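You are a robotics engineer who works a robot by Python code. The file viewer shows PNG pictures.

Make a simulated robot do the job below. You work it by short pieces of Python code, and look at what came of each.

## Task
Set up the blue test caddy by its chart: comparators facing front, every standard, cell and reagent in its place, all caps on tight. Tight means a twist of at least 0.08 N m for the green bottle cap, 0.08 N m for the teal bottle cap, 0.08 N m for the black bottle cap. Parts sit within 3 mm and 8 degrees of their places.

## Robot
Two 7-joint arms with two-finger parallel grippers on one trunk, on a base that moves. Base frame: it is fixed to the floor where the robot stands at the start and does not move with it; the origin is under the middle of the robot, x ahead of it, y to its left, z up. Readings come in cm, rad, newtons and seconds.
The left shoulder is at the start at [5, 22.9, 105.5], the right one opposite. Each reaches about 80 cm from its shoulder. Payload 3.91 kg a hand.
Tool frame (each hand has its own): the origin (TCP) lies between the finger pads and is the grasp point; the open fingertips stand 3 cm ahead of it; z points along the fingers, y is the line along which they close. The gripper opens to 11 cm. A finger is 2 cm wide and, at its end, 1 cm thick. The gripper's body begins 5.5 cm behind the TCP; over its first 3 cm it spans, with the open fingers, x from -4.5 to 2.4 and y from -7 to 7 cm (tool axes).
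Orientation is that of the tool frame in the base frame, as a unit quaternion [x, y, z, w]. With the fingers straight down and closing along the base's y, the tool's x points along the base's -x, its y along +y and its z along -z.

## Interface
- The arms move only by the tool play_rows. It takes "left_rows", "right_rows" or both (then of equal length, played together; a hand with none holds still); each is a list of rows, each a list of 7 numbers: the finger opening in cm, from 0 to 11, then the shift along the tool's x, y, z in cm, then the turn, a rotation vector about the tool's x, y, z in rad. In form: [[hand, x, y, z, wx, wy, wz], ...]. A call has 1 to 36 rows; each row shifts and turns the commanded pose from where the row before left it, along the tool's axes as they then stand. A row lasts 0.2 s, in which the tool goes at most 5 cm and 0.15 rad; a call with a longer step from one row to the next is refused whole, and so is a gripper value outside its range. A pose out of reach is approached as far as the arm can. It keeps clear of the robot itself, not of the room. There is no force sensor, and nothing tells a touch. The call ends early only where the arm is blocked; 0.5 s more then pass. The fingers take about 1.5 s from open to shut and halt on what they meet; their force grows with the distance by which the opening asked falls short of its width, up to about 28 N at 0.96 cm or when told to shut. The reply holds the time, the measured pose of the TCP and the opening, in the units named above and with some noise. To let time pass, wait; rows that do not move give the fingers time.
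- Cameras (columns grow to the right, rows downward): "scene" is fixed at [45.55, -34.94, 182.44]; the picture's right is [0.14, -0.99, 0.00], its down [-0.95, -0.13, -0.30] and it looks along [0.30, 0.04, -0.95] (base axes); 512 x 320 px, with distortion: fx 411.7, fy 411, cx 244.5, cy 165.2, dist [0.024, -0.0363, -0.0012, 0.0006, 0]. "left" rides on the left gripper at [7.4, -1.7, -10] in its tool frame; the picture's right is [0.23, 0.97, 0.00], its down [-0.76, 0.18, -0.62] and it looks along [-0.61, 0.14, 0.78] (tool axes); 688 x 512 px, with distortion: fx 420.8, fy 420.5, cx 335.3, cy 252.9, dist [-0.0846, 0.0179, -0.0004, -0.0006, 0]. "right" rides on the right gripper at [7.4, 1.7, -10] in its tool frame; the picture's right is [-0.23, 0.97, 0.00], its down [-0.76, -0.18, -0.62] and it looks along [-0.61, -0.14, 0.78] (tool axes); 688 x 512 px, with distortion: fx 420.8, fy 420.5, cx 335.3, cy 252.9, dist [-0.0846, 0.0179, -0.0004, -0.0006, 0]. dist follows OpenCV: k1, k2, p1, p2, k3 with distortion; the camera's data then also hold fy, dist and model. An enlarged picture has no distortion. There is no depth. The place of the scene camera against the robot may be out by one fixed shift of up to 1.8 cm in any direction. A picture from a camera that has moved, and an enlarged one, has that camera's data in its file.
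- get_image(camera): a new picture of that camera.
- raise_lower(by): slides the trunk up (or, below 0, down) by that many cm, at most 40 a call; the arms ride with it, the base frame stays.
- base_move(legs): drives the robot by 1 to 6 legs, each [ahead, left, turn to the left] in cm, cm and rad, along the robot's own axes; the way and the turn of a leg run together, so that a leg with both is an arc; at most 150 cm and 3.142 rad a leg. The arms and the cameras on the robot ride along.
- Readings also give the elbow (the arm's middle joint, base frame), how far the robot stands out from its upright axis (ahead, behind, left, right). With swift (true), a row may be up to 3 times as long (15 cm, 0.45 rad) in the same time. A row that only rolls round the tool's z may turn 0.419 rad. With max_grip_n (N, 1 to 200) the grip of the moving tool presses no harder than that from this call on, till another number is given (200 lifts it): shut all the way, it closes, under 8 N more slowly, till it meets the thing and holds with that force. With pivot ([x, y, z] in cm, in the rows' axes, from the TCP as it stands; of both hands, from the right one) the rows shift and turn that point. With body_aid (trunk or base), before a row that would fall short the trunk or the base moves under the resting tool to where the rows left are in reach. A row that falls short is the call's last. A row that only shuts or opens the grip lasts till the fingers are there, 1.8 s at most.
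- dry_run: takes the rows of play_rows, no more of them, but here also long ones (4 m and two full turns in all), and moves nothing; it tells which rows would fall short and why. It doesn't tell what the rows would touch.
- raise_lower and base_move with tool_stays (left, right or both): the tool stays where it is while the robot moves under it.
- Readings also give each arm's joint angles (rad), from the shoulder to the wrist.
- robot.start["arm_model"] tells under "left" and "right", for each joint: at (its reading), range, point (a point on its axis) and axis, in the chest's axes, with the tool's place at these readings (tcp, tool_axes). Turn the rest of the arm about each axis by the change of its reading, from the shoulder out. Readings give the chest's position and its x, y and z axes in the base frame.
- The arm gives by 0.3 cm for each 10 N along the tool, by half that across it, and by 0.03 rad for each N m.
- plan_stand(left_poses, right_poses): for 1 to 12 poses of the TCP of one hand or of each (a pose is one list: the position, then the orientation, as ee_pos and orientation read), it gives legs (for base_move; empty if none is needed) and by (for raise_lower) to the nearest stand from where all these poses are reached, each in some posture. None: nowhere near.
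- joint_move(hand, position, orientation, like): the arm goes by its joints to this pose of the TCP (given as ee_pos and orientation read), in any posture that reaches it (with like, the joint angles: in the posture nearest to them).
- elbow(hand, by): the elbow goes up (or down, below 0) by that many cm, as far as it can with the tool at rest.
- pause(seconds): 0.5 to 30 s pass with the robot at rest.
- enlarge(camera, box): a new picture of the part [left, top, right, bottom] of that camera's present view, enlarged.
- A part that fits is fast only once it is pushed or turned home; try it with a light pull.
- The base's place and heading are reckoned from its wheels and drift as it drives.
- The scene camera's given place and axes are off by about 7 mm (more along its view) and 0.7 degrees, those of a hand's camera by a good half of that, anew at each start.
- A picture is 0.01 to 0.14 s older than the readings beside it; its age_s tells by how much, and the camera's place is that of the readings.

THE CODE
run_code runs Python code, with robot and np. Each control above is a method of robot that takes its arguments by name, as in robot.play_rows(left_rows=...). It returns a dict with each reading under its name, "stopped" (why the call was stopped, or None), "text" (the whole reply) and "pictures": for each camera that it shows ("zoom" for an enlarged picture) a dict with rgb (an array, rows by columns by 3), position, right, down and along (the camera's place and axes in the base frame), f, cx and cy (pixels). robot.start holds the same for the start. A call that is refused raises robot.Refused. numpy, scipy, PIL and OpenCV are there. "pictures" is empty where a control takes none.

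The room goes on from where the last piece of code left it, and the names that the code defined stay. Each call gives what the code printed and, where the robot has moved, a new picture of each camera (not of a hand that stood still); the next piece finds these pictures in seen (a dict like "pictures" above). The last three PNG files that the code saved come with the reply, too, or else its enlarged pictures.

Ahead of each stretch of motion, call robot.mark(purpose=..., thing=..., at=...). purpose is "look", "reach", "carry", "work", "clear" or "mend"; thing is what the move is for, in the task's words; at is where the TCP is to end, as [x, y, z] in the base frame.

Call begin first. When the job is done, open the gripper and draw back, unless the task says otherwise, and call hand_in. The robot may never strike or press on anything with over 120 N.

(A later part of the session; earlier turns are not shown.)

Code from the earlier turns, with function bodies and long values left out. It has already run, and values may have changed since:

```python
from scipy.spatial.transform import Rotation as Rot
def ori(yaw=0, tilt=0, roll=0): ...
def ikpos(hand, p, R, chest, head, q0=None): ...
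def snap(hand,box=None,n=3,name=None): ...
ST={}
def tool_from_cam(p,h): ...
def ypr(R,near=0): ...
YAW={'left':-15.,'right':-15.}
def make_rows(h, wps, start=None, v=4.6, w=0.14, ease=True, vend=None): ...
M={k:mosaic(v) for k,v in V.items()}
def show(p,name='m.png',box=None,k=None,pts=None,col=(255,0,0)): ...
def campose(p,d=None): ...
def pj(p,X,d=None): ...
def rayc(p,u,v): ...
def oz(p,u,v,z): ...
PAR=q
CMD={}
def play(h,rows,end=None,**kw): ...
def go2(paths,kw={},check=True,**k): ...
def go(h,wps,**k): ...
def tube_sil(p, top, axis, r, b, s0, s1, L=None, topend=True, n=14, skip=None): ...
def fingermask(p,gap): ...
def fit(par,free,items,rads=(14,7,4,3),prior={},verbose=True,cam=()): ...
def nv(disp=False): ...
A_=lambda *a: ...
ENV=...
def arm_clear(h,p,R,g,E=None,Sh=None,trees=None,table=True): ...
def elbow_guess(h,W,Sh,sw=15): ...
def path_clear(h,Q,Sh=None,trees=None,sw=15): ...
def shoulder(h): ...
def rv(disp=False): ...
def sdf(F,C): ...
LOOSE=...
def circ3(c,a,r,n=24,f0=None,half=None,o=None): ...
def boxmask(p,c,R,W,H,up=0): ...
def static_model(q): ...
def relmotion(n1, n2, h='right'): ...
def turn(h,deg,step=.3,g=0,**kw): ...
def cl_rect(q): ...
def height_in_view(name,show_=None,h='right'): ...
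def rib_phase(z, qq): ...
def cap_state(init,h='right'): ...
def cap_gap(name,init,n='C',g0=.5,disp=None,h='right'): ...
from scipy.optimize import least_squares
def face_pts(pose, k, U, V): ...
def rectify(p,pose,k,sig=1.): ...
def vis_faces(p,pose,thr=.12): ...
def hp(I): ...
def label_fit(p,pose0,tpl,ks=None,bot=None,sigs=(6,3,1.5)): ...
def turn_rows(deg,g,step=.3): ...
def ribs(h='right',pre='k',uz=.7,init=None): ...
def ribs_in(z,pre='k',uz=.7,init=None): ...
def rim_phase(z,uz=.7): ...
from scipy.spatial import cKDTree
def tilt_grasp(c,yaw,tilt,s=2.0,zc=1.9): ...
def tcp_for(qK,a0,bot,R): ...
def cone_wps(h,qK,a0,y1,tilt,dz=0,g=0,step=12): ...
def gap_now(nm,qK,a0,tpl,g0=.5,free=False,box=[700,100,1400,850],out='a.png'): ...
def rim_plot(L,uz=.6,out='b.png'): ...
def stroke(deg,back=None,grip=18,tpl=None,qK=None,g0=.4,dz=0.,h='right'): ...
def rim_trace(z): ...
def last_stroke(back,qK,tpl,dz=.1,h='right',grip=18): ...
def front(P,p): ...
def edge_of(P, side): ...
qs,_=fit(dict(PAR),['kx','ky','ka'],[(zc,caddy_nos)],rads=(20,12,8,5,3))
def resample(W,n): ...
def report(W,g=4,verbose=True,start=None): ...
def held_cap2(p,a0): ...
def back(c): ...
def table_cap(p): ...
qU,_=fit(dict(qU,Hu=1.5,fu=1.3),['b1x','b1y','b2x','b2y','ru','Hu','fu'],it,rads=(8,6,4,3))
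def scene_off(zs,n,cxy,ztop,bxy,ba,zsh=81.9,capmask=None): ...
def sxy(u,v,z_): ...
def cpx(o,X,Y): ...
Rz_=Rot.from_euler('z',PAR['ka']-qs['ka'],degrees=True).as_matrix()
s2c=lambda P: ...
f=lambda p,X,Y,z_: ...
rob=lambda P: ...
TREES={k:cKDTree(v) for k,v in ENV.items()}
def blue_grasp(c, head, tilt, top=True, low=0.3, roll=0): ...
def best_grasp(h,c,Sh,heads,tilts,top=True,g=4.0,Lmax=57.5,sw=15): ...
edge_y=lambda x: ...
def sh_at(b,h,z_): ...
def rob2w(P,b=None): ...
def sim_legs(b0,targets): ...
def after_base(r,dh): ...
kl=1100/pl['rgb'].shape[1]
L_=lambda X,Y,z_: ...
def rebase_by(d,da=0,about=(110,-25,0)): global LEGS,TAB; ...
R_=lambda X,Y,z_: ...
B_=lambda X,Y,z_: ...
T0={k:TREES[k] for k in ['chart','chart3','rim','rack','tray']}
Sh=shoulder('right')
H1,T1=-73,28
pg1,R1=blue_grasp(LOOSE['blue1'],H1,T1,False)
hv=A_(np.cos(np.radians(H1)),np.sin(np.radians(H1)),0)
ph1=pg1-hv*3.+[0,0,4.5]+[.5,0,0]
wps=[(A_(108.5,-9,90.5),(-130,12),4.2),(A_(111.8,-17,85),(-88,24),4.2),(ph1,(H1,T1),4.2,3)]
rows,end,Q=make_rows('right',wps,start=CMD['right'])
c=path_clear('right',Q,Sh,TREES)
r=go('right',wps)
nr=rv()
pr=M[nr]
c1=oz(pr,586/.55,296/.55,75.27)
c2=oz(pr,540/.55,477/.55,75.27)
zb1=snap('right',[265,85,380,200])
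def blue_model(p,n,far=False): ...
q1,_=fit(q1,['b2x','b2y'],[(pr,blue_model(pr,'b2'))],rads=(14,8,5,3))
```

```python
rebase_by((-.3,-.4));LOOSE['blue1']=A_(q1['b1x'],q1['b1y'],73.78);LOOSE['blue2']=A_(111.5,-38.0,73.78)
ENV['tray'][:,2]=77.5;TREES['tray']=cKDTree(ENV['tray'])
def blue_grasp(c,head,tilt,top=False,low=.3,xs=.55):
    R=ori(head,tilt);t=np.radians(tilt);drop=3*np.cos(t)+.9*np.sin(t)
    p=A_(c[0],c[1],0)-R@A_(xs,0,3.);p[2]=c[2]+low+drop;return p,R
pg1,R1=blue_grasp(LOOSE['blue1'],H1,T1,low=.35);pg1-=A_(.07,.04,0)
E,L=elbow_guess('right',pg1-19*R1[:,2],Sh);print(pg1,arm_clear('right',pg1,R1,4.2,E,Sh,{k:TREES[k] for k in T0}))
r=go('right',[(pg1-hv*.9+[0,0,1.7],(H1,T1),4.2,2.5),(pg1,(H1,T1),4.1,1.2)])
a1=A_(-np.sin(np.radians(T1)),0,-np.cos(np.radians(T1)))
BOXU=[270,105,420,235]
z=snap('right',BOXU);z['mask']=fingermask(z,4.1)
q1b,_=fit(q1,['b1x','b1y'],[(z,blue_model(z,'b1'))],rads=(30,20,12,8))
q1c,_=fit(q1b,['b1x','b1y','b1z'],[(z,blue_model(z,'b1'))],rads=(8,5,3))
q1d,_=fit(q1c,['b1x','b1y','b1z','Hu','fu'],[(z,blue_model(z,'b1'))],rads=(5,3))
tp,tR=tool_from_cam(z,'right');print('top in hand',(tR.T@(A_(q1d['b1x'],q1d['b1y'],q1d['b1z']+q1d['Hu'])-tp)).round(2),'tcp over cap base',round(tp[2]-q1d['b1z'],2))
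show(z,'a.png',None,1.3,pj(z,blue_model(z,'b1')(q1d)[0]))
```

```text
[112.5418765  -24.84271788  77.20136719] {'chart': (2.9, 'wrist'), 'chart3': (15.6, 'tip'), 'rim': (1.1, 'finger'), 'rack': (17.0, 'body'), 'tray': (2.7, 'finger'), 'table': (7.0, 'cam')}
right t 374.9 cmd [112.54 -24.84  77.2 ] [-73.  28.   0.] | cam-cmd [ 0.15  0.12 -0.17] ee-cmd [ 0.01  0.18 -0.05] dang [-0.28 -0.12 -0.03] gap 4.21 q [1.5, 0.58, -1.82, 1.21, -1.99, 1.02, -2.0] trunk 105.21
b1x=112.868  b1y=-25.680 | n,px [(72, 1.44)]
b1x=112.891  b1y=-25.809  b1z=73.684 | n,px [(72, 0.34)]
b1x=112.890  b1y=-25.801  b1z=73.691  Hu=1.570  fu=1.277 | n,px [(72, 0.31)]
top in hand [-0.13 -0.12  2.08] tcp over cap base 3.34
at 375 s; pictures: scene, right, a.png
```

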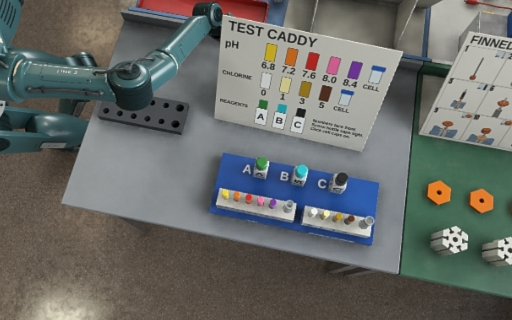

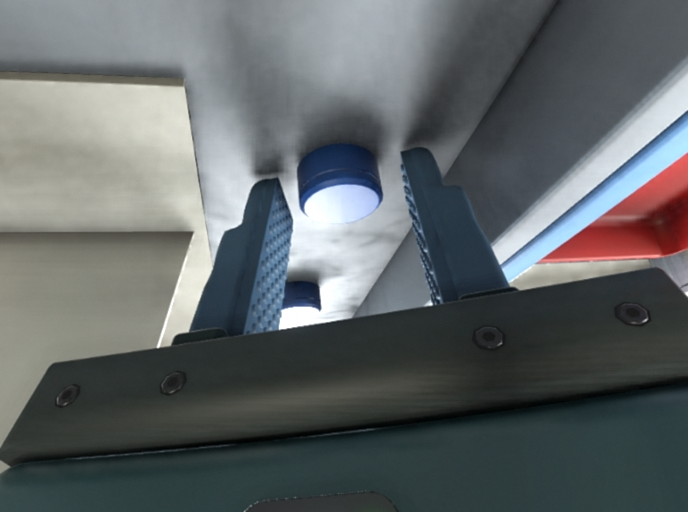

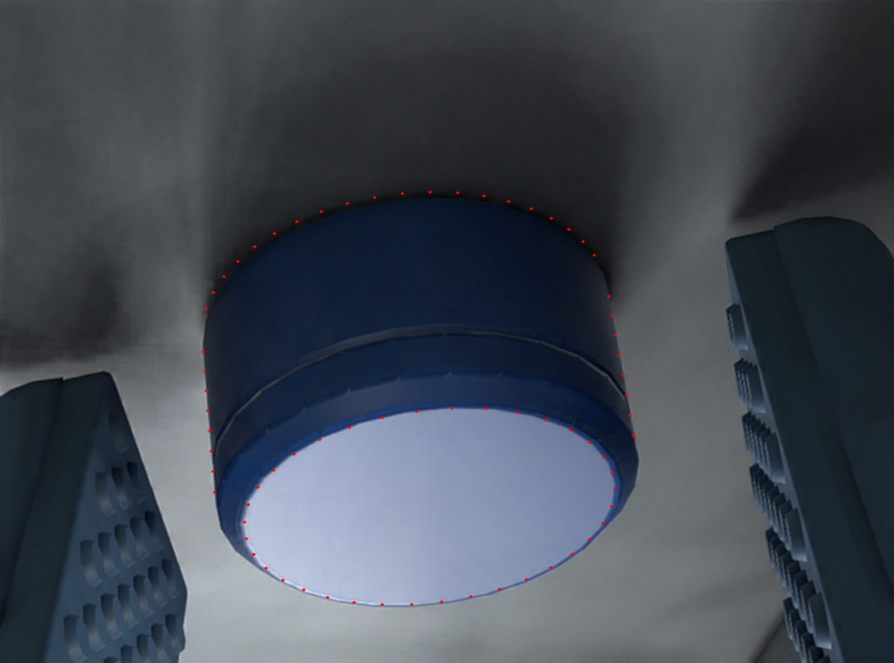

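```python
d_=CMD['right'][1].T@(hv*.1)
r=play('right',[[3.6,d_[0],-.12,d_[2],0,0,0],[0,0,0,0,0,0,0]],max_grip_n=20)
def held_blue(p,a0,sides=False):
    tp,tR=tool_from_cam(p,p['hand'])
    def geom(q):
        a=Rot.from_rotvec(np.radians([q['ub'],q['ua'],0])).as_matrix()@np.array(a0,float);return tp+tR@np.array([q['ux'],q['uy'],q['uz']]),tR@a
    def mf(q):
        top,a=geom(q);o=campose(p)[0]
        parts=[circ3(top,a,q['fu'],36,o=o),circ3(top-a*q['Hu'],a,q['ru'],20,np.pi,1.1,o)]
        return np.vstack([x for x,_ in parts]),np.vstack([t for _,t in parts])
    mf.geom=geom;return mf
zR1=snap('right',BOXU);hb=held_blue(zR1,a1)
qR,_=fit(dict(q1d,ux=-.04,uy=0,uz=2.03,ua=0,ub=0),['ux','uy','uz'],[(zR1,hb)],rads=(20,12,8,5,3))
qR2,_=fit(qR,['ux','uy','uz','ua','ub'],[(zR1,hb)],rads=(5,3))
top,a=hb.geom(qR);print((top-a*qR['Hu']).round(2))
show(zR1,'a.png',None,1.3,pj(zR1,hb(qR)[0]))
```

```text
right t 376.2 cmd [112.46 -24.97  77.2 ] [-73.  28.   0.] | cam-cmd [ 0.08  0.17 -0.06] ee-cmd [0.02 0.22 0.01] dang [-0.18 -0.16 -0.  ] gap 2.83 q [1.5, 0.58, -1.82, 1.21, -1.98, 1.02, -2.01] trunk 105.21
ux=0.003  uy=-0.026  uz=2.019 | n,px [(54, 0.21)]
ux=0.002  uy=-0.026  uz=2.022  ua=-0.048  ub=0.072 | n,px [(54, 0.22)]
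[112.78 -25.71  73.79]
at 376 s; pictures: scene, right, a.png
```

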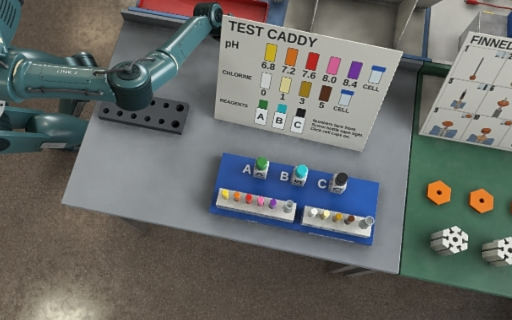

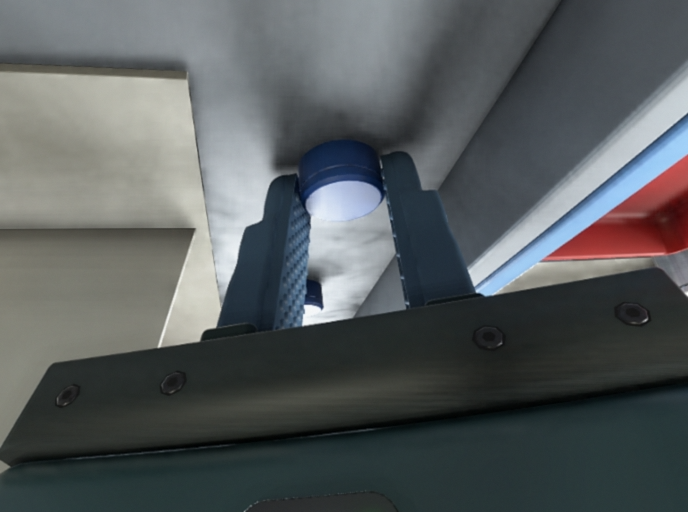

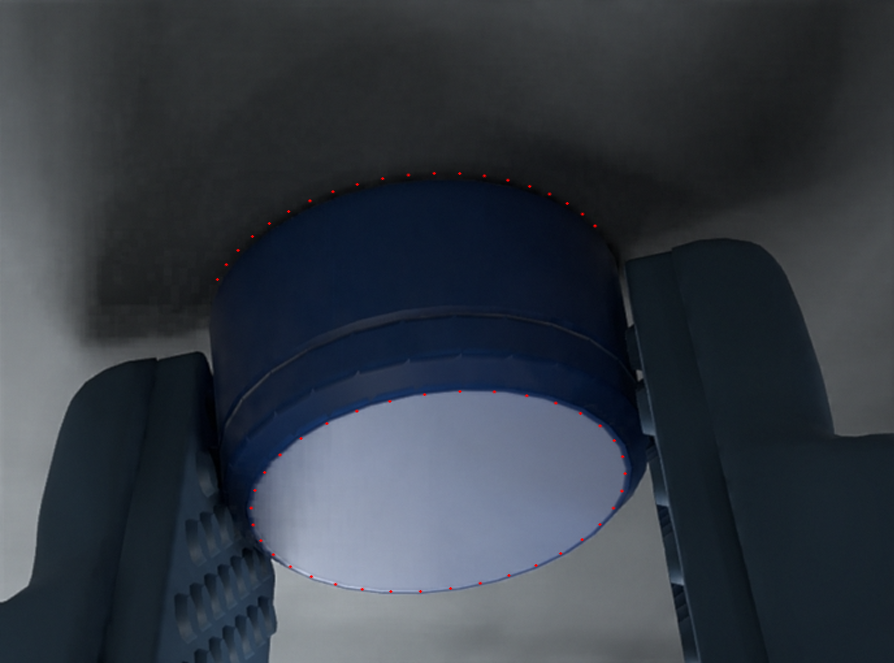

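```python
show(pr,'a.png',[1250,550,2267,1100],1.1)
zs=snap('scene',[240,0,440,80]);e3=ENV['chart3'];m=(e3[:,2]>99.5);print(e3[m].min(0),e3[m].max(0));show(zs,'b.png',None,2.)
show(M['R37'],'c.png',[0,750,1400,1209],.8)
```

```text
[120.9621188  -74.93215664  99.70561798] [123.98568802 -32.50771215 100.        ]
at 376 s; pictures: a.png, b.png, c.png
```

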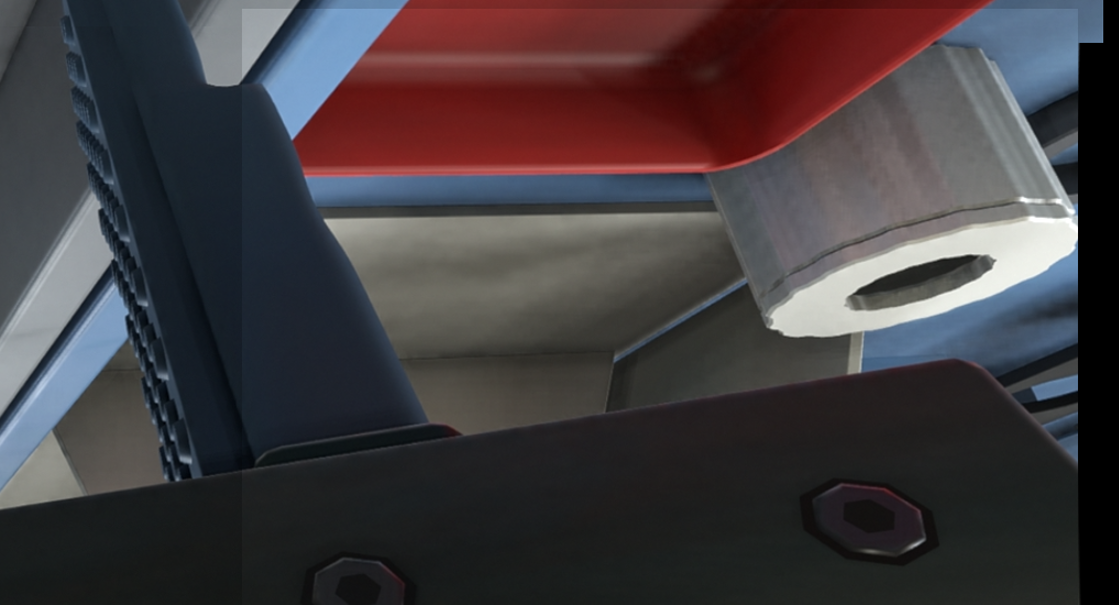

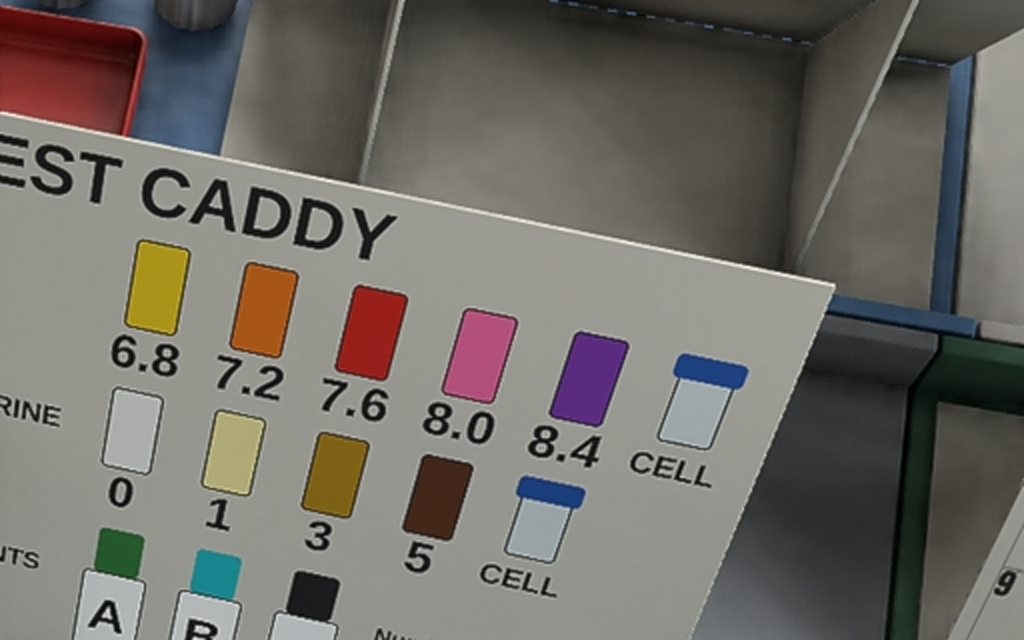

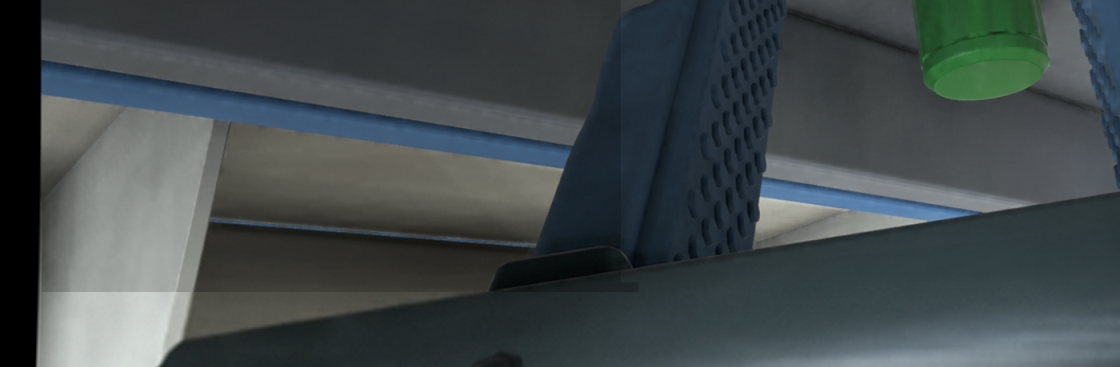

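```python
g_=lambda X,Y,z_:oz(pr,1250+X/1.1,550+Y/1.1,z_).round(1)
print('foot edge',g_(330,218,74.08),g_(712,212,74.08),'gusset base',g_(402,359,74.08),g_(612,352,74.08),'plate base',g_(745,280,74.08),'gusset back edge',g_(52,430,78),g_(52,430,80))
o,d=rayc(pr,1250+862/1.1,550+335/1.1);o2,d2=rayc(pr,1250+861/1.1,550+372/1.1)
for yy in(-36,-38,-40): print(yy,(o+d*(yy-o[1])/d[1]).round(1),(o2+d2*(yy-o2[1])/d2[1]).round(1))
e3=ENV['chart3'];m=e3[:,2]<74.2;print(e3[m].min(0).round(1),e3[m].max(0).round(1))
f2=lambda X,Y,z_:(s2c0(oz(zs,(X-.5)/2,(Y-.5)/2,z_))).round(1)
s2c0=lambda P:(np.asarray(P)-[qs['kx'],qs['ky'],0])@Rz_.T+[PAR['kx'],PAR['ky'],0]
print('scene: foot edge',f2(224,152,74),f2(252,3,74),'plate base',f2(555,3,74),f2(812,43,74),f2(950,62,74))
```

```text
foot edge [125.3 -35.7  74.1] [135.  -36.4  74.1] gusset base [131.3 -44.6  74.1] [138.  -45.1  74.1] plate base [138.9 -40.5  74.1] gusset back edge [118.7 -37.2  78. ] [117.  -31.4  80. ]
-36 [137.  -36.   77.5] [136.5 -36.   78.4]
-38 [139.  -38.   76.8] [138.5 -38.   77.7]
-40 [141. -40.  76.] [140.5 -40.   77. ]
[119.6 -75.9  73.8] [139.1 -33.5  74.1]
scene: foot edge [122.8 -36.3  74. ] [133.6 -36.8  74. ] plate base [136.2 -55.1  74. ] [135.4 -70.7  74. ] [135.2 -79.   74. ]
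at 376 s; pictures: none, as the robot has not moved
```

```python
ENV['chart3']=ENV['chart3']+[-2,-1,0];TREES['chart3']=cKDTree(ENV['chart3']);T0={k:TREES[k] for k in ['chart','chart3','rim','rack','tray']}
for b in[(96,39,-110),(96,39,-118),(98,39,-115),(94,39.5,-122)]:
    print(b);sim_legs(ST['robot x, y, heading'],[b])
    for o in best_grasp('left',LOOSE['blue2'],sh_at(b,'left',105.2),range(-135,-89,5),range(15,41,5),False,Lmax=56.5)[:3]: print('   ',o)
```

```text
(96, 39, -110)
[ 3.92 -1.54 -0.95] end [96.  39.  -1.9] table 5.9 legs 4.7
    (2.4, -115, 30, np.float64(56.1), {'chart': (2.9, 'body'), 'rim': (0.9, 'finger'), 'tray': (3.7, 'cam')})
    (2.4, -110, 30, np.float64(55.8), {'chart': (2.4, 'body'), 'rim': (1.1, 'finger')})
    (2.3, -115, 35, np.float64(54.9), {'chart': (2.9, 'body'), 'rim': (0.8, 'finger'), 'tray': (2.5, 'cam')})
(96, 39, -118)
[ 4.07 -1.28 -1.09] end [96.  39.  -2.1] table 4.3 legs 4.8
    (2.8, -115, 20, np.float64(56.4), {'chart': (3.2, 'body'), 'rim': (1.3, 'finger')})
    (2.8, -110, 20, np.float64(56.2), {'chart': (3.0, 'body'), 'rim': (1.3, 'finger')})
    (2.8, -105, 20, np.float64(56.0), {'chart': (2.8, 'body'), 'rim': (1.3, 'finger')})
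(98, 39, -115)
[ 4.18  0.71 -1.04] end [98. 39. -2.] table 5.0 legs 3.9
    (2.7, -110, 25, np.float64(55.6), {'chart': (2.7, 'body'), 'rim': (1.2, 'finger')})
    (2.6, -120, 25, np.float64(56.2), {'chart': (3.4, 'body'), 'chart3': (3.5, 'wrist'), 'rim': (1.1, 'finger')})
    (2.6, -115, 25, np.float64(55.9), {'chart': (3.0, 'body'), 'rim': (1.1, 'finger')})
(94, 39.5, -122)
[ 3.56 -3.25 -1.16] end [94.  39.5 -2.1] table 4.0 legs 5.8
    (2.8, -120, 20, np.float64(56.1), {'chart': (3.4, 'body'), 'chart3': (3.5, 'wrist'), 'rim': (1.3, 'finger')})
    (2.8, -115, 20, np.float64(55.8), {'chart': (3.2, 'body'), 'rim': (1.3, 'finger')})
    (2.8, -110, 20, np.float64(55.6), {'chart': (3.0, 'body'), 'rim': (1.3, 'finger')})
at 376 s; pictures: none, as the robot has not moved
```

```python
hdg=np.degrees(ST['robot x, y, heading'][2])
p0=CMD['right'][0];pR=rob2w([42,-18,95]);pL=rob2w([35,36,92])
wR=[(p0-hv*1.2+[0,0,3.2],(H1,T1),0,2.5),(A_(111.3,-14,86),(H1+3,T1),0),(pR,(hdg-5,T1),0)]
wL=[(pL,(hdg+8,25),4.2)]
rr,_,QR=make_rows('right',wR,start=CMD['right']);rl,_,QL=make_rows('left',wL,start=CMD['left']);QR[:,6]=2.85
print(len(rr),len(rl),pR,pL,path_clear('right',QR,Sh,TREES),path_clear('left',QL,shoulder('left'),TREES))
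robot.mark(purpose='carry',thing='cell cap',at=pR.round(1).tolist())
r=go2({'right':wR,'left':wL});print(r['stopped'],r['stands out'],r['left_elbow'],r['right_elbow'])
zR2=snap('right',BOXU);hb=held_blue(zR2,a1)
qR3,_=fit(qR,['ux','uy','uz','Hu'],[(zR2,hb)],rads=(8,5,3));qR4,_=fit(qR3,['ux','uy','uz','ua','ub','Hu'],[(zR2,hb)],rads=(5,3))
show(zR2,'a.png',None,1.3,pj(zR2,hb(qR3)[0]))
```

```text
9 5 [105.80497856  -1.90829114  95.        ] [146.46422989  34.31083752  92.        ] {'chart': (2.3, 'wrist', 1), 'rim': (1.8, 'finger', 0), 'tray': (3.4, 'finger', 0), 'table': (7.0, 'cam', 0)} {}
right t 378.5 cmd [105.8   -1.91  95.  ] [-60.69  28.    -0.  ] | cam-cmd [-0.07  0.13 -0.32] ee-cmd [ 0.02  0.13 -0.23] dang [-0.13  0.23  0.13] gap 2.83 q [1.92, 0.9, -1.72, 2.28, -1.81, 1.48, -1.66] trunk 105.13
left t 378.5 cmd [146.46  34.31  92.  ] [-47.69  25.    -0.  ] | cam-cmd [-0.11  0.14 -0.12] ee-cmd [-0.    0.03  0.04] dang [ 0.22 -0.03 -0.11] gap 4.27 q [2.11, 1.66, -1.92, 2.41, -1.79, 1.46, -2.25] trunk 105.13
None [44.4, 29.5, 60.3, 52.2] [143.96, 69.94, 104.05] [72.5, -3.18, 112.1]
ux=0.127  uy=0.009  uz=1.803  Hu=1.467 | n,px [(55, 0.52)]
ux=0.150  uy=0.013  uz=1.763  ua=0.211  ub=0.069  Hu=1.458 | n,px [(55, 0.41)]
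at 378 s; pictures: scene, right, left, a.png
```

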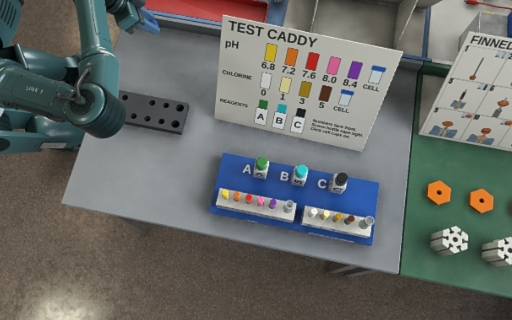

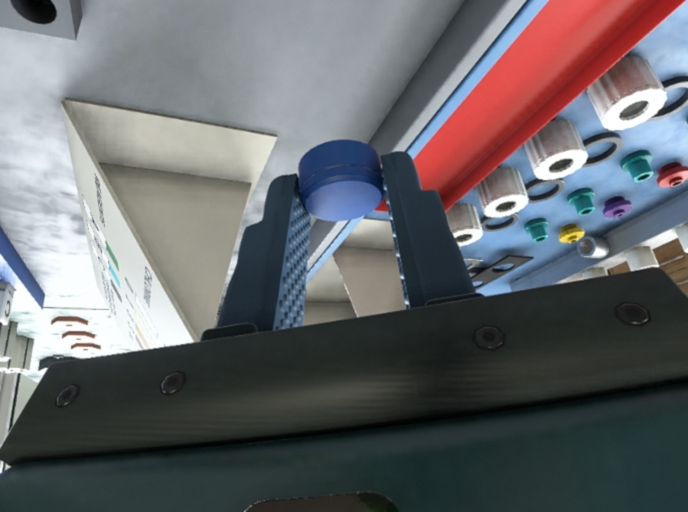

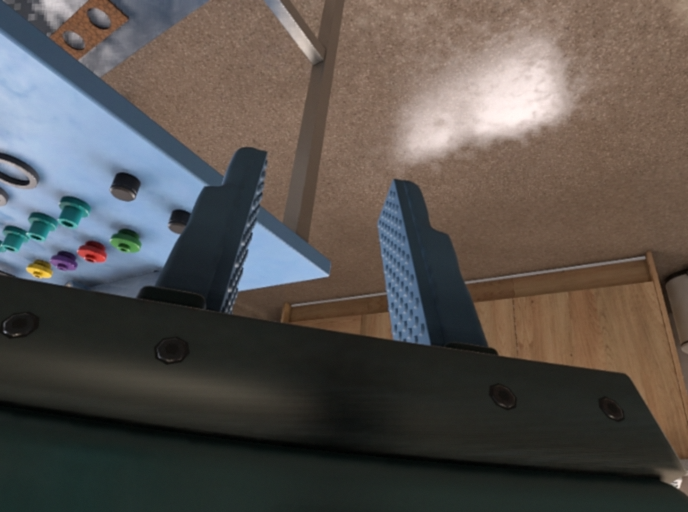

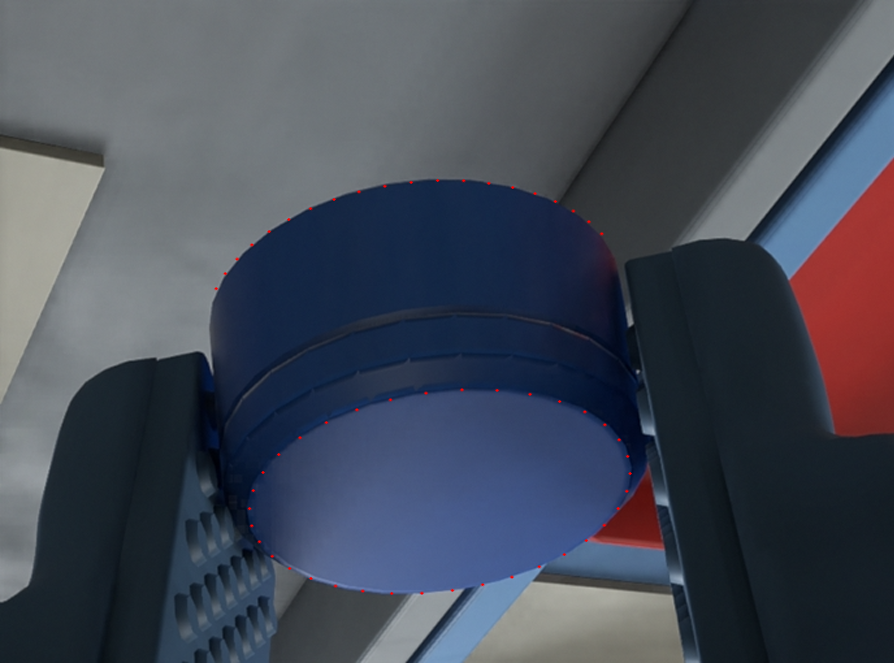

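```python
legs=sim_legs(ST['robot x, y, heading'],[(96,39.5,-116)])
pg2,R2=blue_grasp(LOOSE['blue2'],-112,25,low=.35)
robot.mark(purpose='reach',thing='cell cap',at=pg2.round(1).tolist())
r=robot.base_move(legs=legs);after_base(r,np.degrees(legs[0][2]))
nl=nv();pl=M[nl]
show(pl,'a.png',None,.55,[(pj(pl,front(ENV['chart'][::3],pl)),(255,0,0)),(pj(pl,front(ENV['rim'][::5],pl)),(0,255,0)),(pj(pl,[LOOSE['blue2']+[0,0,1.5]]),(255,255,0))])
```

```text
[ 3.51 -1.31 -1.05] end [96.  39.5 -2. ] table 5.2 legs 5.1
stopped in leg 1: the robot was blocked (the scanner: something stands in the base's way); the commanded pose is now the measured one 382.6 [96.61, 42.14, -1.154] [96.97, 42.31, 105.19] {'left': (array([144. ,  24.7,  92. ]), np.float64(-58.2)), 'right': (array([97.5, -3.2, 94.8]), np.float64(-71.5))}
at 383 s; pictures: scene, right, left, a.png
```

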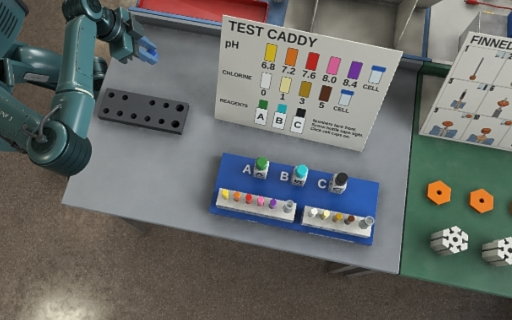

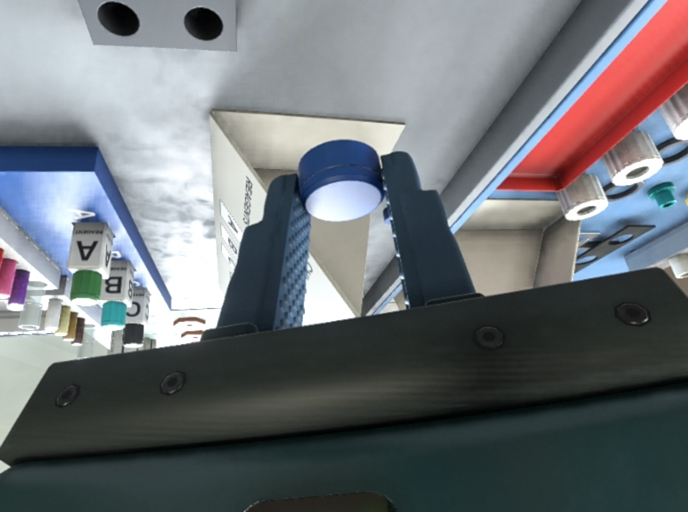

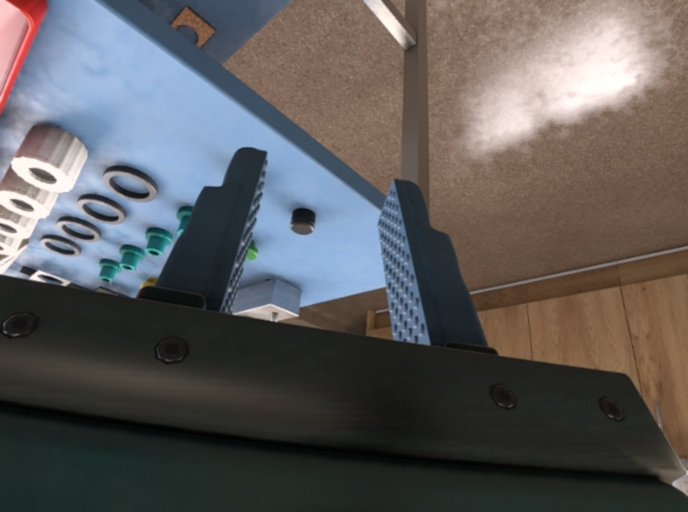

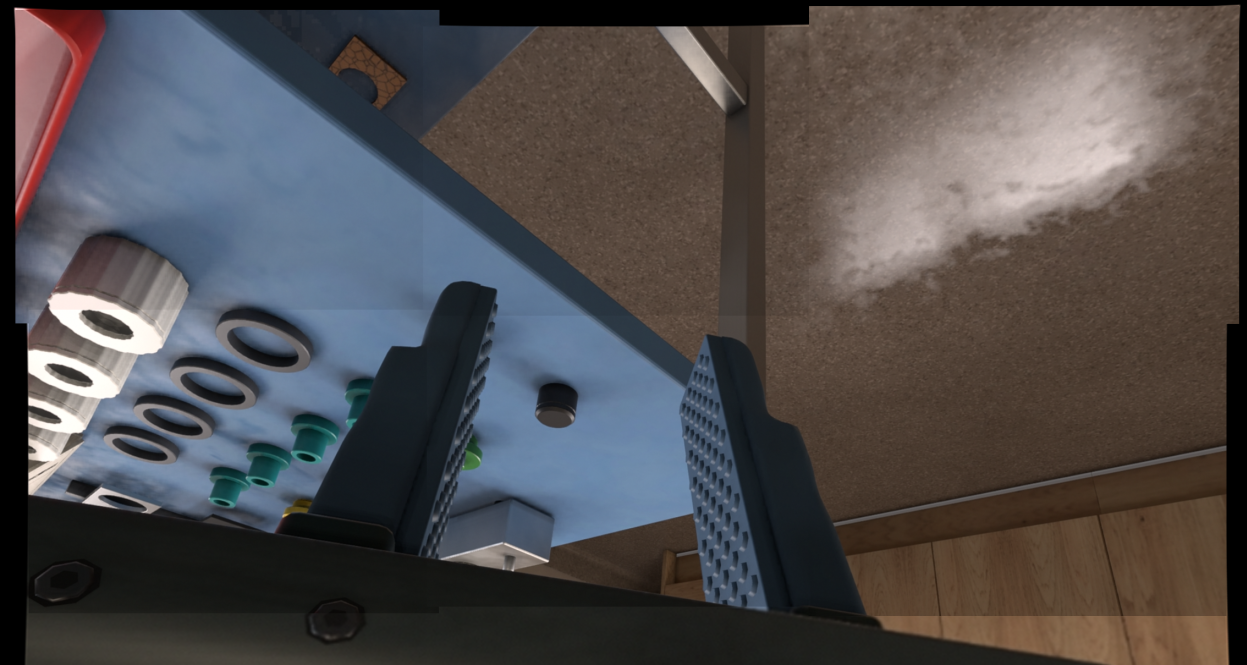

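```python
print(r['text'][:200]);print(r['stands out'])
print(YAW,{h:ypr(CMD[h][1],YAW[h]).round(1) for h in CMD})
pl54=M['L54'];L_=lambda X,Y,z_:oz(pl54,X/kl,Y/kl,z_).round(1)
print('blue leg',L_(554,210,0),'rail end at that leg',[L_(541,333,z_) for z_ in(20,25,30,35)])
print('our rail',[ (L_(350,10,z_),L_(392,72,z_)) for z_ in(25,30,35)])
for b in[(98,43.5,-120),(99,43.5,-128),(101,43.5,-135),(103,43.5,-142)]:
    print(b,sh_at(b,'left',105.2).round(1));sim_legs(ST['robot x, y, heading'],[b])
    for o in best_grasp('left',LOOSE['blue2'],sh_at(b,'left',105.2),range(-135,-89,5),range(15,41,5),False,Lmax=56.8)[:2]: print('   ',o)
```

```text
clock: 382.6
left_ee_pos: [144.0, 24.6, 92.07]
left_orientation: [0.476, 0.853, -0.106, 0.187]
left_finger_gap: 4.27
left_joint angles: [2.114, 1.665, -1.916, 2.409, -1.794, 1.461, -2.25]
left_elbow: 
[44.4, 29.5, 60.3, 52.2]
{'left': np.float64(-58.23121992365246), 'right': np.float64(-71.52717632605763)} {'left': array([-58.2,  25.1,  -0.1]), 'right': array([-71.5,  28.3,  -0. ])}
blue leg [173.7   4.9   0. ] rail end at that leg [array([192.5,  -4.2,  20. ]), array([185.7,  -0.8,  25. ]), array([178.9,   2.6,  30. ]), array([172.1,   6. ,  35. ])]
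our rail [(array([110.5,   4.3,  25. ]), array([119.6,   4.4,  25. ])), (array([108.5,   7.4,  30. ]), array([117. ,   7.5,  30. ])), (array([106.6,  10.4,  35. ]), array([114.5,  10.6,  35. ]))]
(98, 43.5, -120) [115.3  27.7 105.2]
[-1.49  1.37 -0.94] end [98.  43.5 -2.1] table 7.0 legs 7.3
    (2.3, -115, 35, np.float64(56.1), {'chart': (2.9, 'body'), 'rim': (0.8, 'finger'), 'tray': (2.5, 'cam')})
    (2.3, -110, 35, np.float64(55.7), {'chart': (2.3, 'body'), 'rim': (0.9, 'finger'), 'tray': (3.3, 'cam')})
(99, 43.5, -128) [114.   25.5 105.2]
[-1.73  2.32 -1.08] end [99.  43.5 -2.2] table 7.0 legs 7.1
    (2.7, -110, 25, np.float64(56.2), {'chart': (2.7, 'body'), 'rim': (1.2, 'finger')})
    (2.6, -115, 25, np.float64(56.5), {'chart': (3.0, 'body'), 'rim': (1.1, 'finger')})
(101, 43.5, -135) [113.7  23.8 105.2]
[-2.28  4.32 -1.2 ] end [101.   43.5  -2.4] table 6.8 legs 6.8
    (2.8, -120, 20, np.float64(56.6), {'chart': (3.4, 'body'), 'chart3': (3.5, 'wrist'), 'rim': (1.3, 'finger')})
    (2.8, -115, 20, np.float64(56.3), {'chart': (3.2, 'body'), 'rim': (1.3, 'finger')})
(103, 43.5, -142) [113.2  22.4 105.2]
[-3.09  6.32 -1.32] end [103.   43.5  -2.5] table 6.6 legs 6.7
    (3.0, -95, 15, np.float64(56.1), {'chart': (3.2, 'wrist'), 'rim': (1.5, 'finger')})
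    (2.9, -120, 15, np.float64(56.7), {'chart': (3.6, 'body'), 'chart3': (3.9, 'wrist'), 'rim': (1.4, 'finger')})
at 383 s; pictures: none, as the robot has not moved
```

```python
legs=sim_legs(ST['robot x, y, heading'],[(99,43.6,-130)]);h0=ST['robot x, y, heading'][2]
r=robot.base_move(legs=legs);after_base(r,np.degrees(r['robot x, y, heading'][2]-h0))
nl=nv();pl=M[nl]
show(pl,'a.png',None,.55,[(pj(pl,front(ENV['chart'][::3],pl)),(255,0,0)),(pj(pl,front(ENV['rim'][::5],pl)),(0,255,0)),(pj(pl,[LOOSE['blue2']+[0,0,1.5]]),(255,255,0))])
```

```text
[-1.88  2.28 -1.11] end [99.  43.6 -2.3] table 7.0 legs 7.2
None 385.9 [99.29, 44.01, -2.291] [99.3, 43.81, 105.18] {'left': (array([103.1,  -6.4,  92. ]), np.float64(-123.3)), 'right': (array([58.3, 24.1, 94.7]), np.float64(-136.6))}
at 386 s; pictures: scene, right, left, a.png
```

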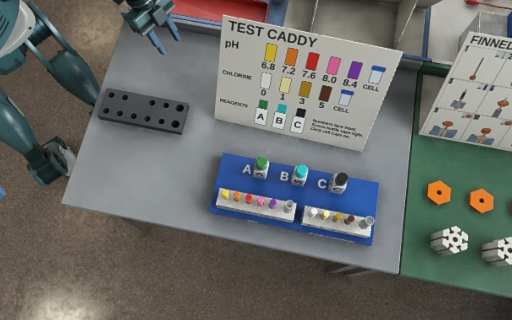

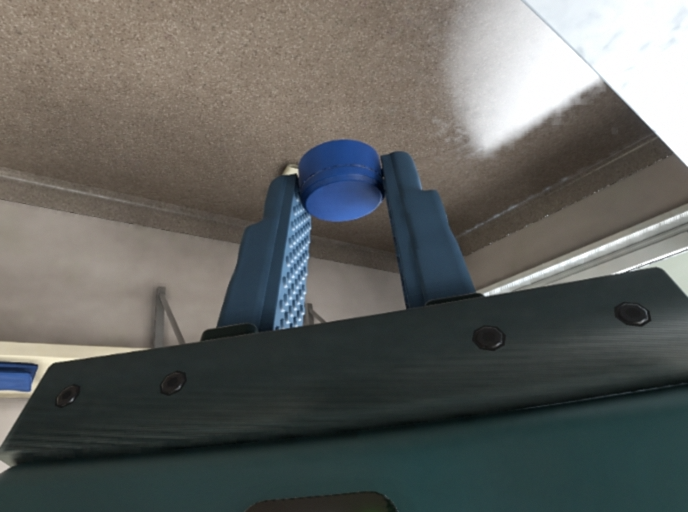

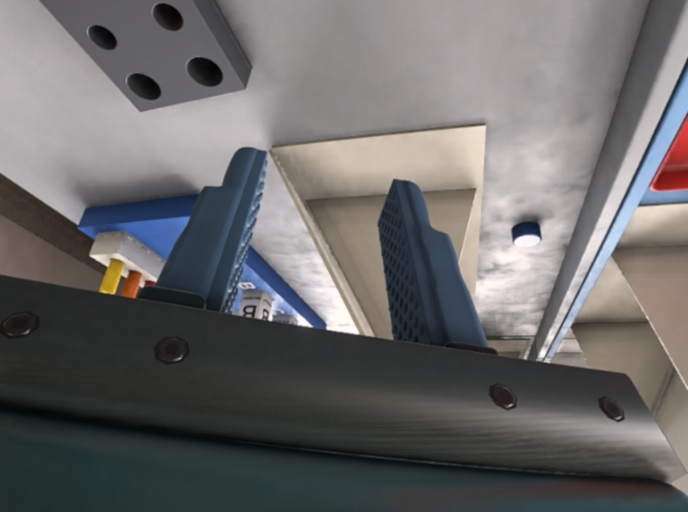

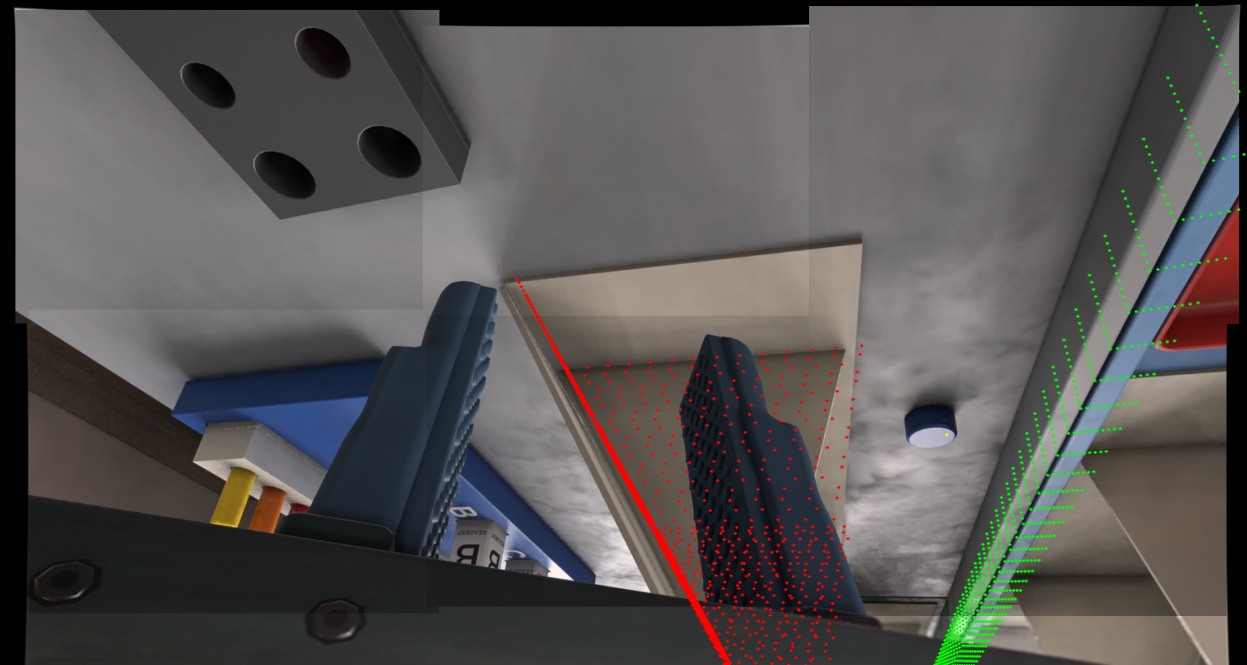

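```python
L_=lambda X,Y,z_:oz(pl,X/.55,Y/.55,z_)
pl['mask']=fingermask(pl,4.2);c2=L_(931,436,75.3)
q2=dict(q1d,b2x=c2[0],b2y=c2[1],b2z=73.85,Hu=1.53,fu=1.29);q2,_=fit(q2,['b2x','b2y'],[(pl,blue_model(pl,'b2'))],rads=(8,5,3))
Bm=np.array([[108.46,-21.43],[107.03,-29.31],[111.5,-38.0],[93.9,-11.86],[84.98,-11.33]])
An=np.array([L_(862,243,74.15)[:2],L_(844,350,74.15)[:2],[q2['b2x'],q2['b2y']],L_(460,183,76.7)[:2],L_(280,218,76.7)[:2]]);print((An-Bm).round(2))
def rigid(B,A,about=(110,-25)):
    f=lambda x:((B-about)@Rot.from_euler('z',x[2],degrees=True).as_matrix()[:2,:2].T+about+x[:2]-A).ravel();r=least_squares(f,[0,0,0]);print(r.x.round(2),r.fun.round(2));return r.x
x=rigid(Bm,An);rebase_by(x[:2],x[2]);LOOSE['blue2']=A_(q2['b2x'],q2['b2y'],73.85)
T0={k:TREES[k] for k in ['chart','chart3','rim','rack','tray']};ShL=shoulder('left');print(ShL)
show(pl,'a.png',[800,300,2267,1209],.8,[(pj(pl,front(ENV['chart'][::3],pl)),(255,0,0)),(pj(pl,front(ENV['rim'][::5],pl)),(0,255,0))])
for o in best_grasp('left',LOOSE['blue2'],ShL,range(-125,-94,5),range(15,36,5),False,Lmax=57)[:6]: print('   ',o)
```

```text
b2x=110.646  b2y=-38.071 | n,px [(72, 0.41)]
[[-0.66 -0.08]
 [-0.7  -0.07]
 [-0.85 -0.07]
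 [-0.41  0.43]
 [-0.21  0.58]]
[-0.63 -0.06 -1.39] [ 0.11  0.06 -0.03  0.09 -0.1  -0.02  0.1  -0.1  -0.09 -0.03]
[113.19919  24.93592 105.17592]
    (2.6, -120, 25, np.float64(56.4), {'chart': (3.4, 'body'), 'chart3': (3.6, 'wrist'), 'rim': (1.1, 'finger')})
    (2.6, -115, 25, np.float64(56.1), {'chart': (3.0, 'body'), 'rim': (1.1, 'finger')})
    (2.6, -110, 25, np.float64(55.8), {'chart': (2.6, 'body'), 'rim': (1.1, 'finger')})
    (2.5, -95, 20, np.float64(57.0), {'chart': (2.5, 'body'), 'rim': (1.4, 'finger')})
    (2.5, -125, 25, np.float64(56.9), {'chart': (3.8, 'body'), 'chart3': (3.0, 'wrist'), 'rim': (1.0, 'finger')})
    (2.4, -105, 25, np.float64(55.6), {'chart': (2.4, 'body'), 'rim': (1.2, 'finger')})
at 386 s; pictures: a.png
```

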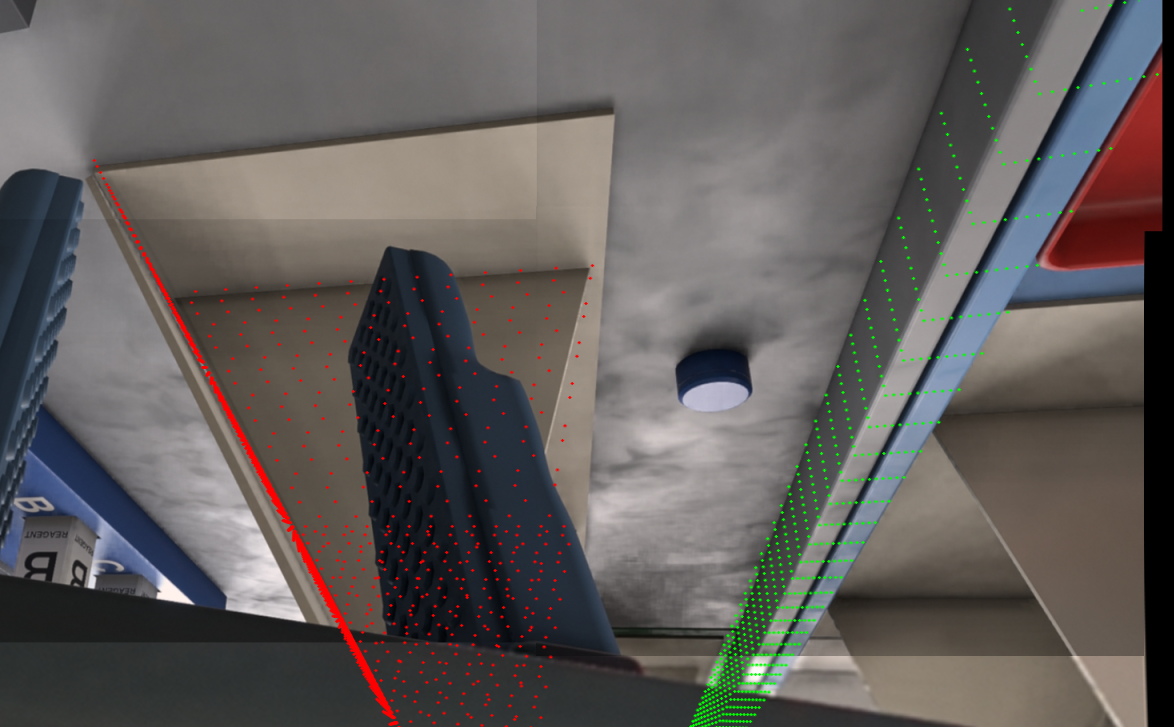

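```python
H2,T2=-114,25;hv2=A_(np.cos(np.radians(H2)),np.sin(np.radians(H2)),0)
pg2,R2=blue_grasp(LOOSE['blue2'],H2,T2,low=.35);ph2=pg2+[1.0,2.6,4.4]
wps=[(A_(111.5,-14,87.5),(-118,25),4.2),(A_(113,-26,83),(-112,25),4.2),(ph2,(H2,T2),4.2,3)]
rows,end,Q=make_rows('left',wps,start=CMD['left']);print(len(rows),ph2)
q=np.array(ST['left_joint angles']);ok=True
for q_ in Q.tolist()+[np.r_[pg2,H2,T2,0,4.2]]:
    q_=np.array(q_);R=ori(*q_[3:6]);e,q=ikpos('left',q_[:3],R,ST['chest position'],ST['robot x, y, heading'][2],q);E,L=elbow_guess('left',q_[:3]-19*R[:,2],ShL)
    c=arm_clear('left',q_[:3],R,4.2,E,ShL,TREES);print(q_[:5].round(1),round(e,2),q.round(2),round(L,1),{k:v for k,v in c.items() if v[0]<4})
print(robot.dry_run(left_rows=make_rows('left',wps+[(pg2,(H2,T2),4.2)],start=CMD['left'])[0])['text'])
```

```text
10 [111.95867238 -34.76851663  81.6992798 ]
[ 103.1   -6.4   92.  -123.3   25. ] 0.0 [ 2.11  1.66 -1.92  2.41 -1.8   1.46 -2.25] 25.6 {}
[ 105.    -7.3   91.3 -122.5   25. ] 0.0 [ 2.1   1.73 -1.92  2.39 -1.82  1.45 -2.32] 26.0 {}
[ 108.3   -9.6   89.8 -120.8   25. ] 0.0 [ 2.09  1.84 -1.93  2.33 -1.85  1.42 -2.45] 27.8 {}
[ 111.   -12.7   88.1 -118.8   25. ] 0.0 [ 2.07  1.89 -1.97  2.22 -1.88  1.36 -2.56] 30.6 {}
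[ 112.   -16.5   86.4 -116.4   25. ] 0.0 [ 2.06  1.84 -2.02  2.08 -1.89  1.27 -2.59] 34.3 {}
[ 112.6  -20.5   84.7 -114.    25. ] 0.0 [ 2.04  1.75 -2.08  1.92 -1.88  1.17 -2.61] 38.3 {}
[ 113.   -24.6   83.3 -112.2   25. ] 0.0 [ 2.01  1.64 -2.13  1.74 -1.83  1.07 -2.64] 42.4 {'rim': (2.8, 'tip')}
[ 113.   -27.8   82.6 -112.    25. ] 0.0 [ 1.98  1.55 -2.16  1.58 -1.75  0.99 -2.7 ] 45.7 {'rim': (2.0, 'tip'), 'tray': (3.3, 'tip')}
[ 112.8  -30.6   82.1 -112.2   25. ] 0.0 [ 1.93  1.45 -2.17  1.44 -1.65  0.93 -2.78] 48.6 {'chart': (3.9, 'finger'), 'rim': (1.6, 'tip'), 'tray': (3.1, 'tip')}
[ 112.4  -33.4   81.8 -113.1   25. ] 0.0 [ 1.87  1.36 -2.16  1.28 -1.53  0.88 -2.89] 51.4 {'chart': (3.6, 'body'), 'rim': (1.4, 'tip')}
[ 112.   -34.8   81.7 -114.    25. ] 0.0 [ 1.84  1.3  -2.15  1.19 -1.46  0.87 -2.96] 52.8 {'chart': (3.7, 'body'), 'chart3': (3.7, 'wrist'), 'rim': (1.6, 'tip')}
[ 111.   -37.4   77.3 -114.    25. ] 0.0 [ 1.63  1.16 -2.11  0.96 -1.27  0.76 -3.1 ] 56.0 {'chart': (2.9, 'body'), 'rim': (1.0, 'finger')}
left hand would fall short: row 11 (row 11: joint 7 at its end (1 is at the shoulder); short by 2.3 cm and 0.0 rad; another posture of the arm reaches the last pose; with body_aid the robot looks for a place from which the rows are in reach)
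at 386 s; pictures: scene
```

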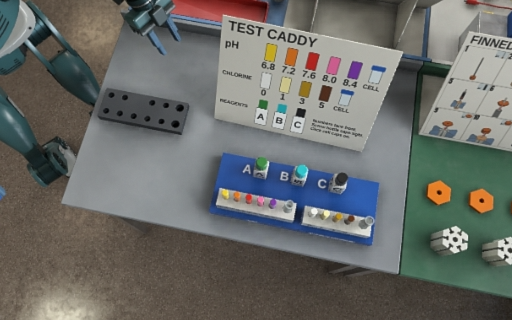

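```python
for H2,T2 in[(-104,25),(-100,25),(-96,25),(-100,21),(-96,21),(-92,21),(-92,25)]:
    pg2,R2=blue_grasp(LOOSE['blue2'],H2,T2,low=.35);ph2=pg2+[.9,2.8,4.4]
    wps=[(A_(111.5,-14,87.5),(-108,25),4.2),(A_(112.7,-26,83.3),(H2,T2),4.2),(ph2,(H2,T2),4.2,3),(pg2,(H2,T2),4.2,2)]
    rows,end,Q=make_rows('left',wps,start=CMD['left']);q=np.array(ST['left_joint angles'])
    for q_ in Q: e,q=ikpos('left',q_[:3],ori(*q_[3:6]),ST['chest position'],ST['robot x, y, heading'][2],q)
    E,L=elbow_guess('left',pg2-19*R2[:,2],ShL)
    print(H2,T2,q.round(2),round(L,1),{k:v for k,v in path_clear('left',Q,ShL,TREES).items() if v[0]<4.5},robot.dry_run(left_rows=rows)['text'][:90])
```

```text
-104 25 [ 1.64  1.15 -2.11  1.   -1.42  0.77 -2.8 ] 55.5 {'chart': (2.3, 'body', 12), 'rim': (1.0, 'finger', 11), 'tray': (3.4, 'tip', 7)} every row is in reach
-100 25 [ 1.64  1.14 -2.11  1.   -1.48  0.79 -2.69] 55.4 {'chart': (2.1, 'body', 12), 'rim': (1.0, 'finger', 11), 'tray': (3.4, 'tip', 7)} every row is in reach
-96 25 [ 1.64  1.13 -2.11  1.01 -1.52  0.8  -2.58] 55.3 {'chart': (1.8, 'body', 12), 'rim': (1.0, 'finger', 11), 'tray': (3.4, 'tip', 7)} every row is in reach
-100 21 [ 1.61  1.09 -2.08  0.9  -1.38  0.87 -2.79] 56.7 {'chart': (2.4, 'body', 12), 'rim': (1.0, 'finger', 11), 'tray': (3.4, 'tip', 7)} every row is in reach
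-96 21 [ 1.61  1.09 -2.07  0.9  -1.42  0.88 -2.69] 56.6 {'chart': (2.2, 'body', 9), 'rim': (1.0, 'finger', 11), 'tray': (3.3, 'tip', 7)} every row is in reach
-92 21 [ 1.61  1.08 -2.07  0.91 -1.46  0.9  -2.59] 56.6 {'chart': (2.0, 'wrist', 9), 'rim': (1.1, 'finger', 11), 'tray': (3.3, 'tip', 7)} every row is in reach
-92 25 [ 1.64  1.12 -2.1   1.01 -1.56  0.82 -2.48] 55.3 {'chart': (1.6, 'body', 12), 'rim': (1.1, 'finger', 11), 'tray': (3.4, 'tip', 7)} every row is in reach
at 386 s; pictures: scene
```

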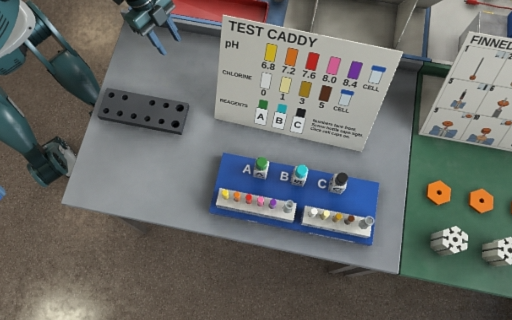

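```python
H2,T2=-101,23;hv2=A_(np.cos(np.radians(H2)),np.sin(np.radians(H2)),0)
pg2,R2=blue_grasp(LOOSE['blue2'],H2,T2,low=.35);ph2=pg2+[.8,2.6,4.2]
wps=[(A_(111.5,-14,87.5),(-109,24),4.2),(A_(112.6,-26,83.3),(H2,T2),4.2),(ph2,(H2,T2),4.2,3)]
robot.mark(purpose='reach',thing='cell cap',at=pg2.round(1).tolist())
r=go('left',wps);print(r['stopped'],r['left_elbow'])
nl=nv();pl=M[nl];pl['mask']=fingermask(pl,4.2)
q2,_=fit(q2,['b2x','b2y'],[(pl,blue_model(pl,'b2'))],rads=(24,14,8,5,3));q2z,_=fit(q2,['b2x','b2y','b2z'],[(pl,blue_model(pl,'b2'))],rads=(5,3))
show(pl,'a.png',None,.55,[(pj(pl,front(ENV['chart'][::3],pl)),(255,0,0)),(pj(pl,front(ENV['rim'][::5],pl)),(0,255,0)),(pj(pl,blue_model(pl,'b2')(q2z)[0]),(255,255,0))])
```

```text
left t 388.3 cmd [111.57 -34.82  81.51] [-101.   23.    0.] | cam-cmd [-0.01  0.    0.11] ee-cmd [ 0.12  0.02 -0.03] dang [-0.17 -0.12  0.02] gap 4.27 q [1.82, 1.26, -2.14, 1.18, -1.56, 0.93, -2.66] trunk 105.23
None [127.46, -2.41, 106.96]
b2x=110.825  b2y=-38.083 | n,px [(71, 0.22)]
b2x=110.826  b2y=-38.065  b2z=73.869 | n,px [(70, 0.16)]
at 388 s; pictures: scene, left, a.png
```

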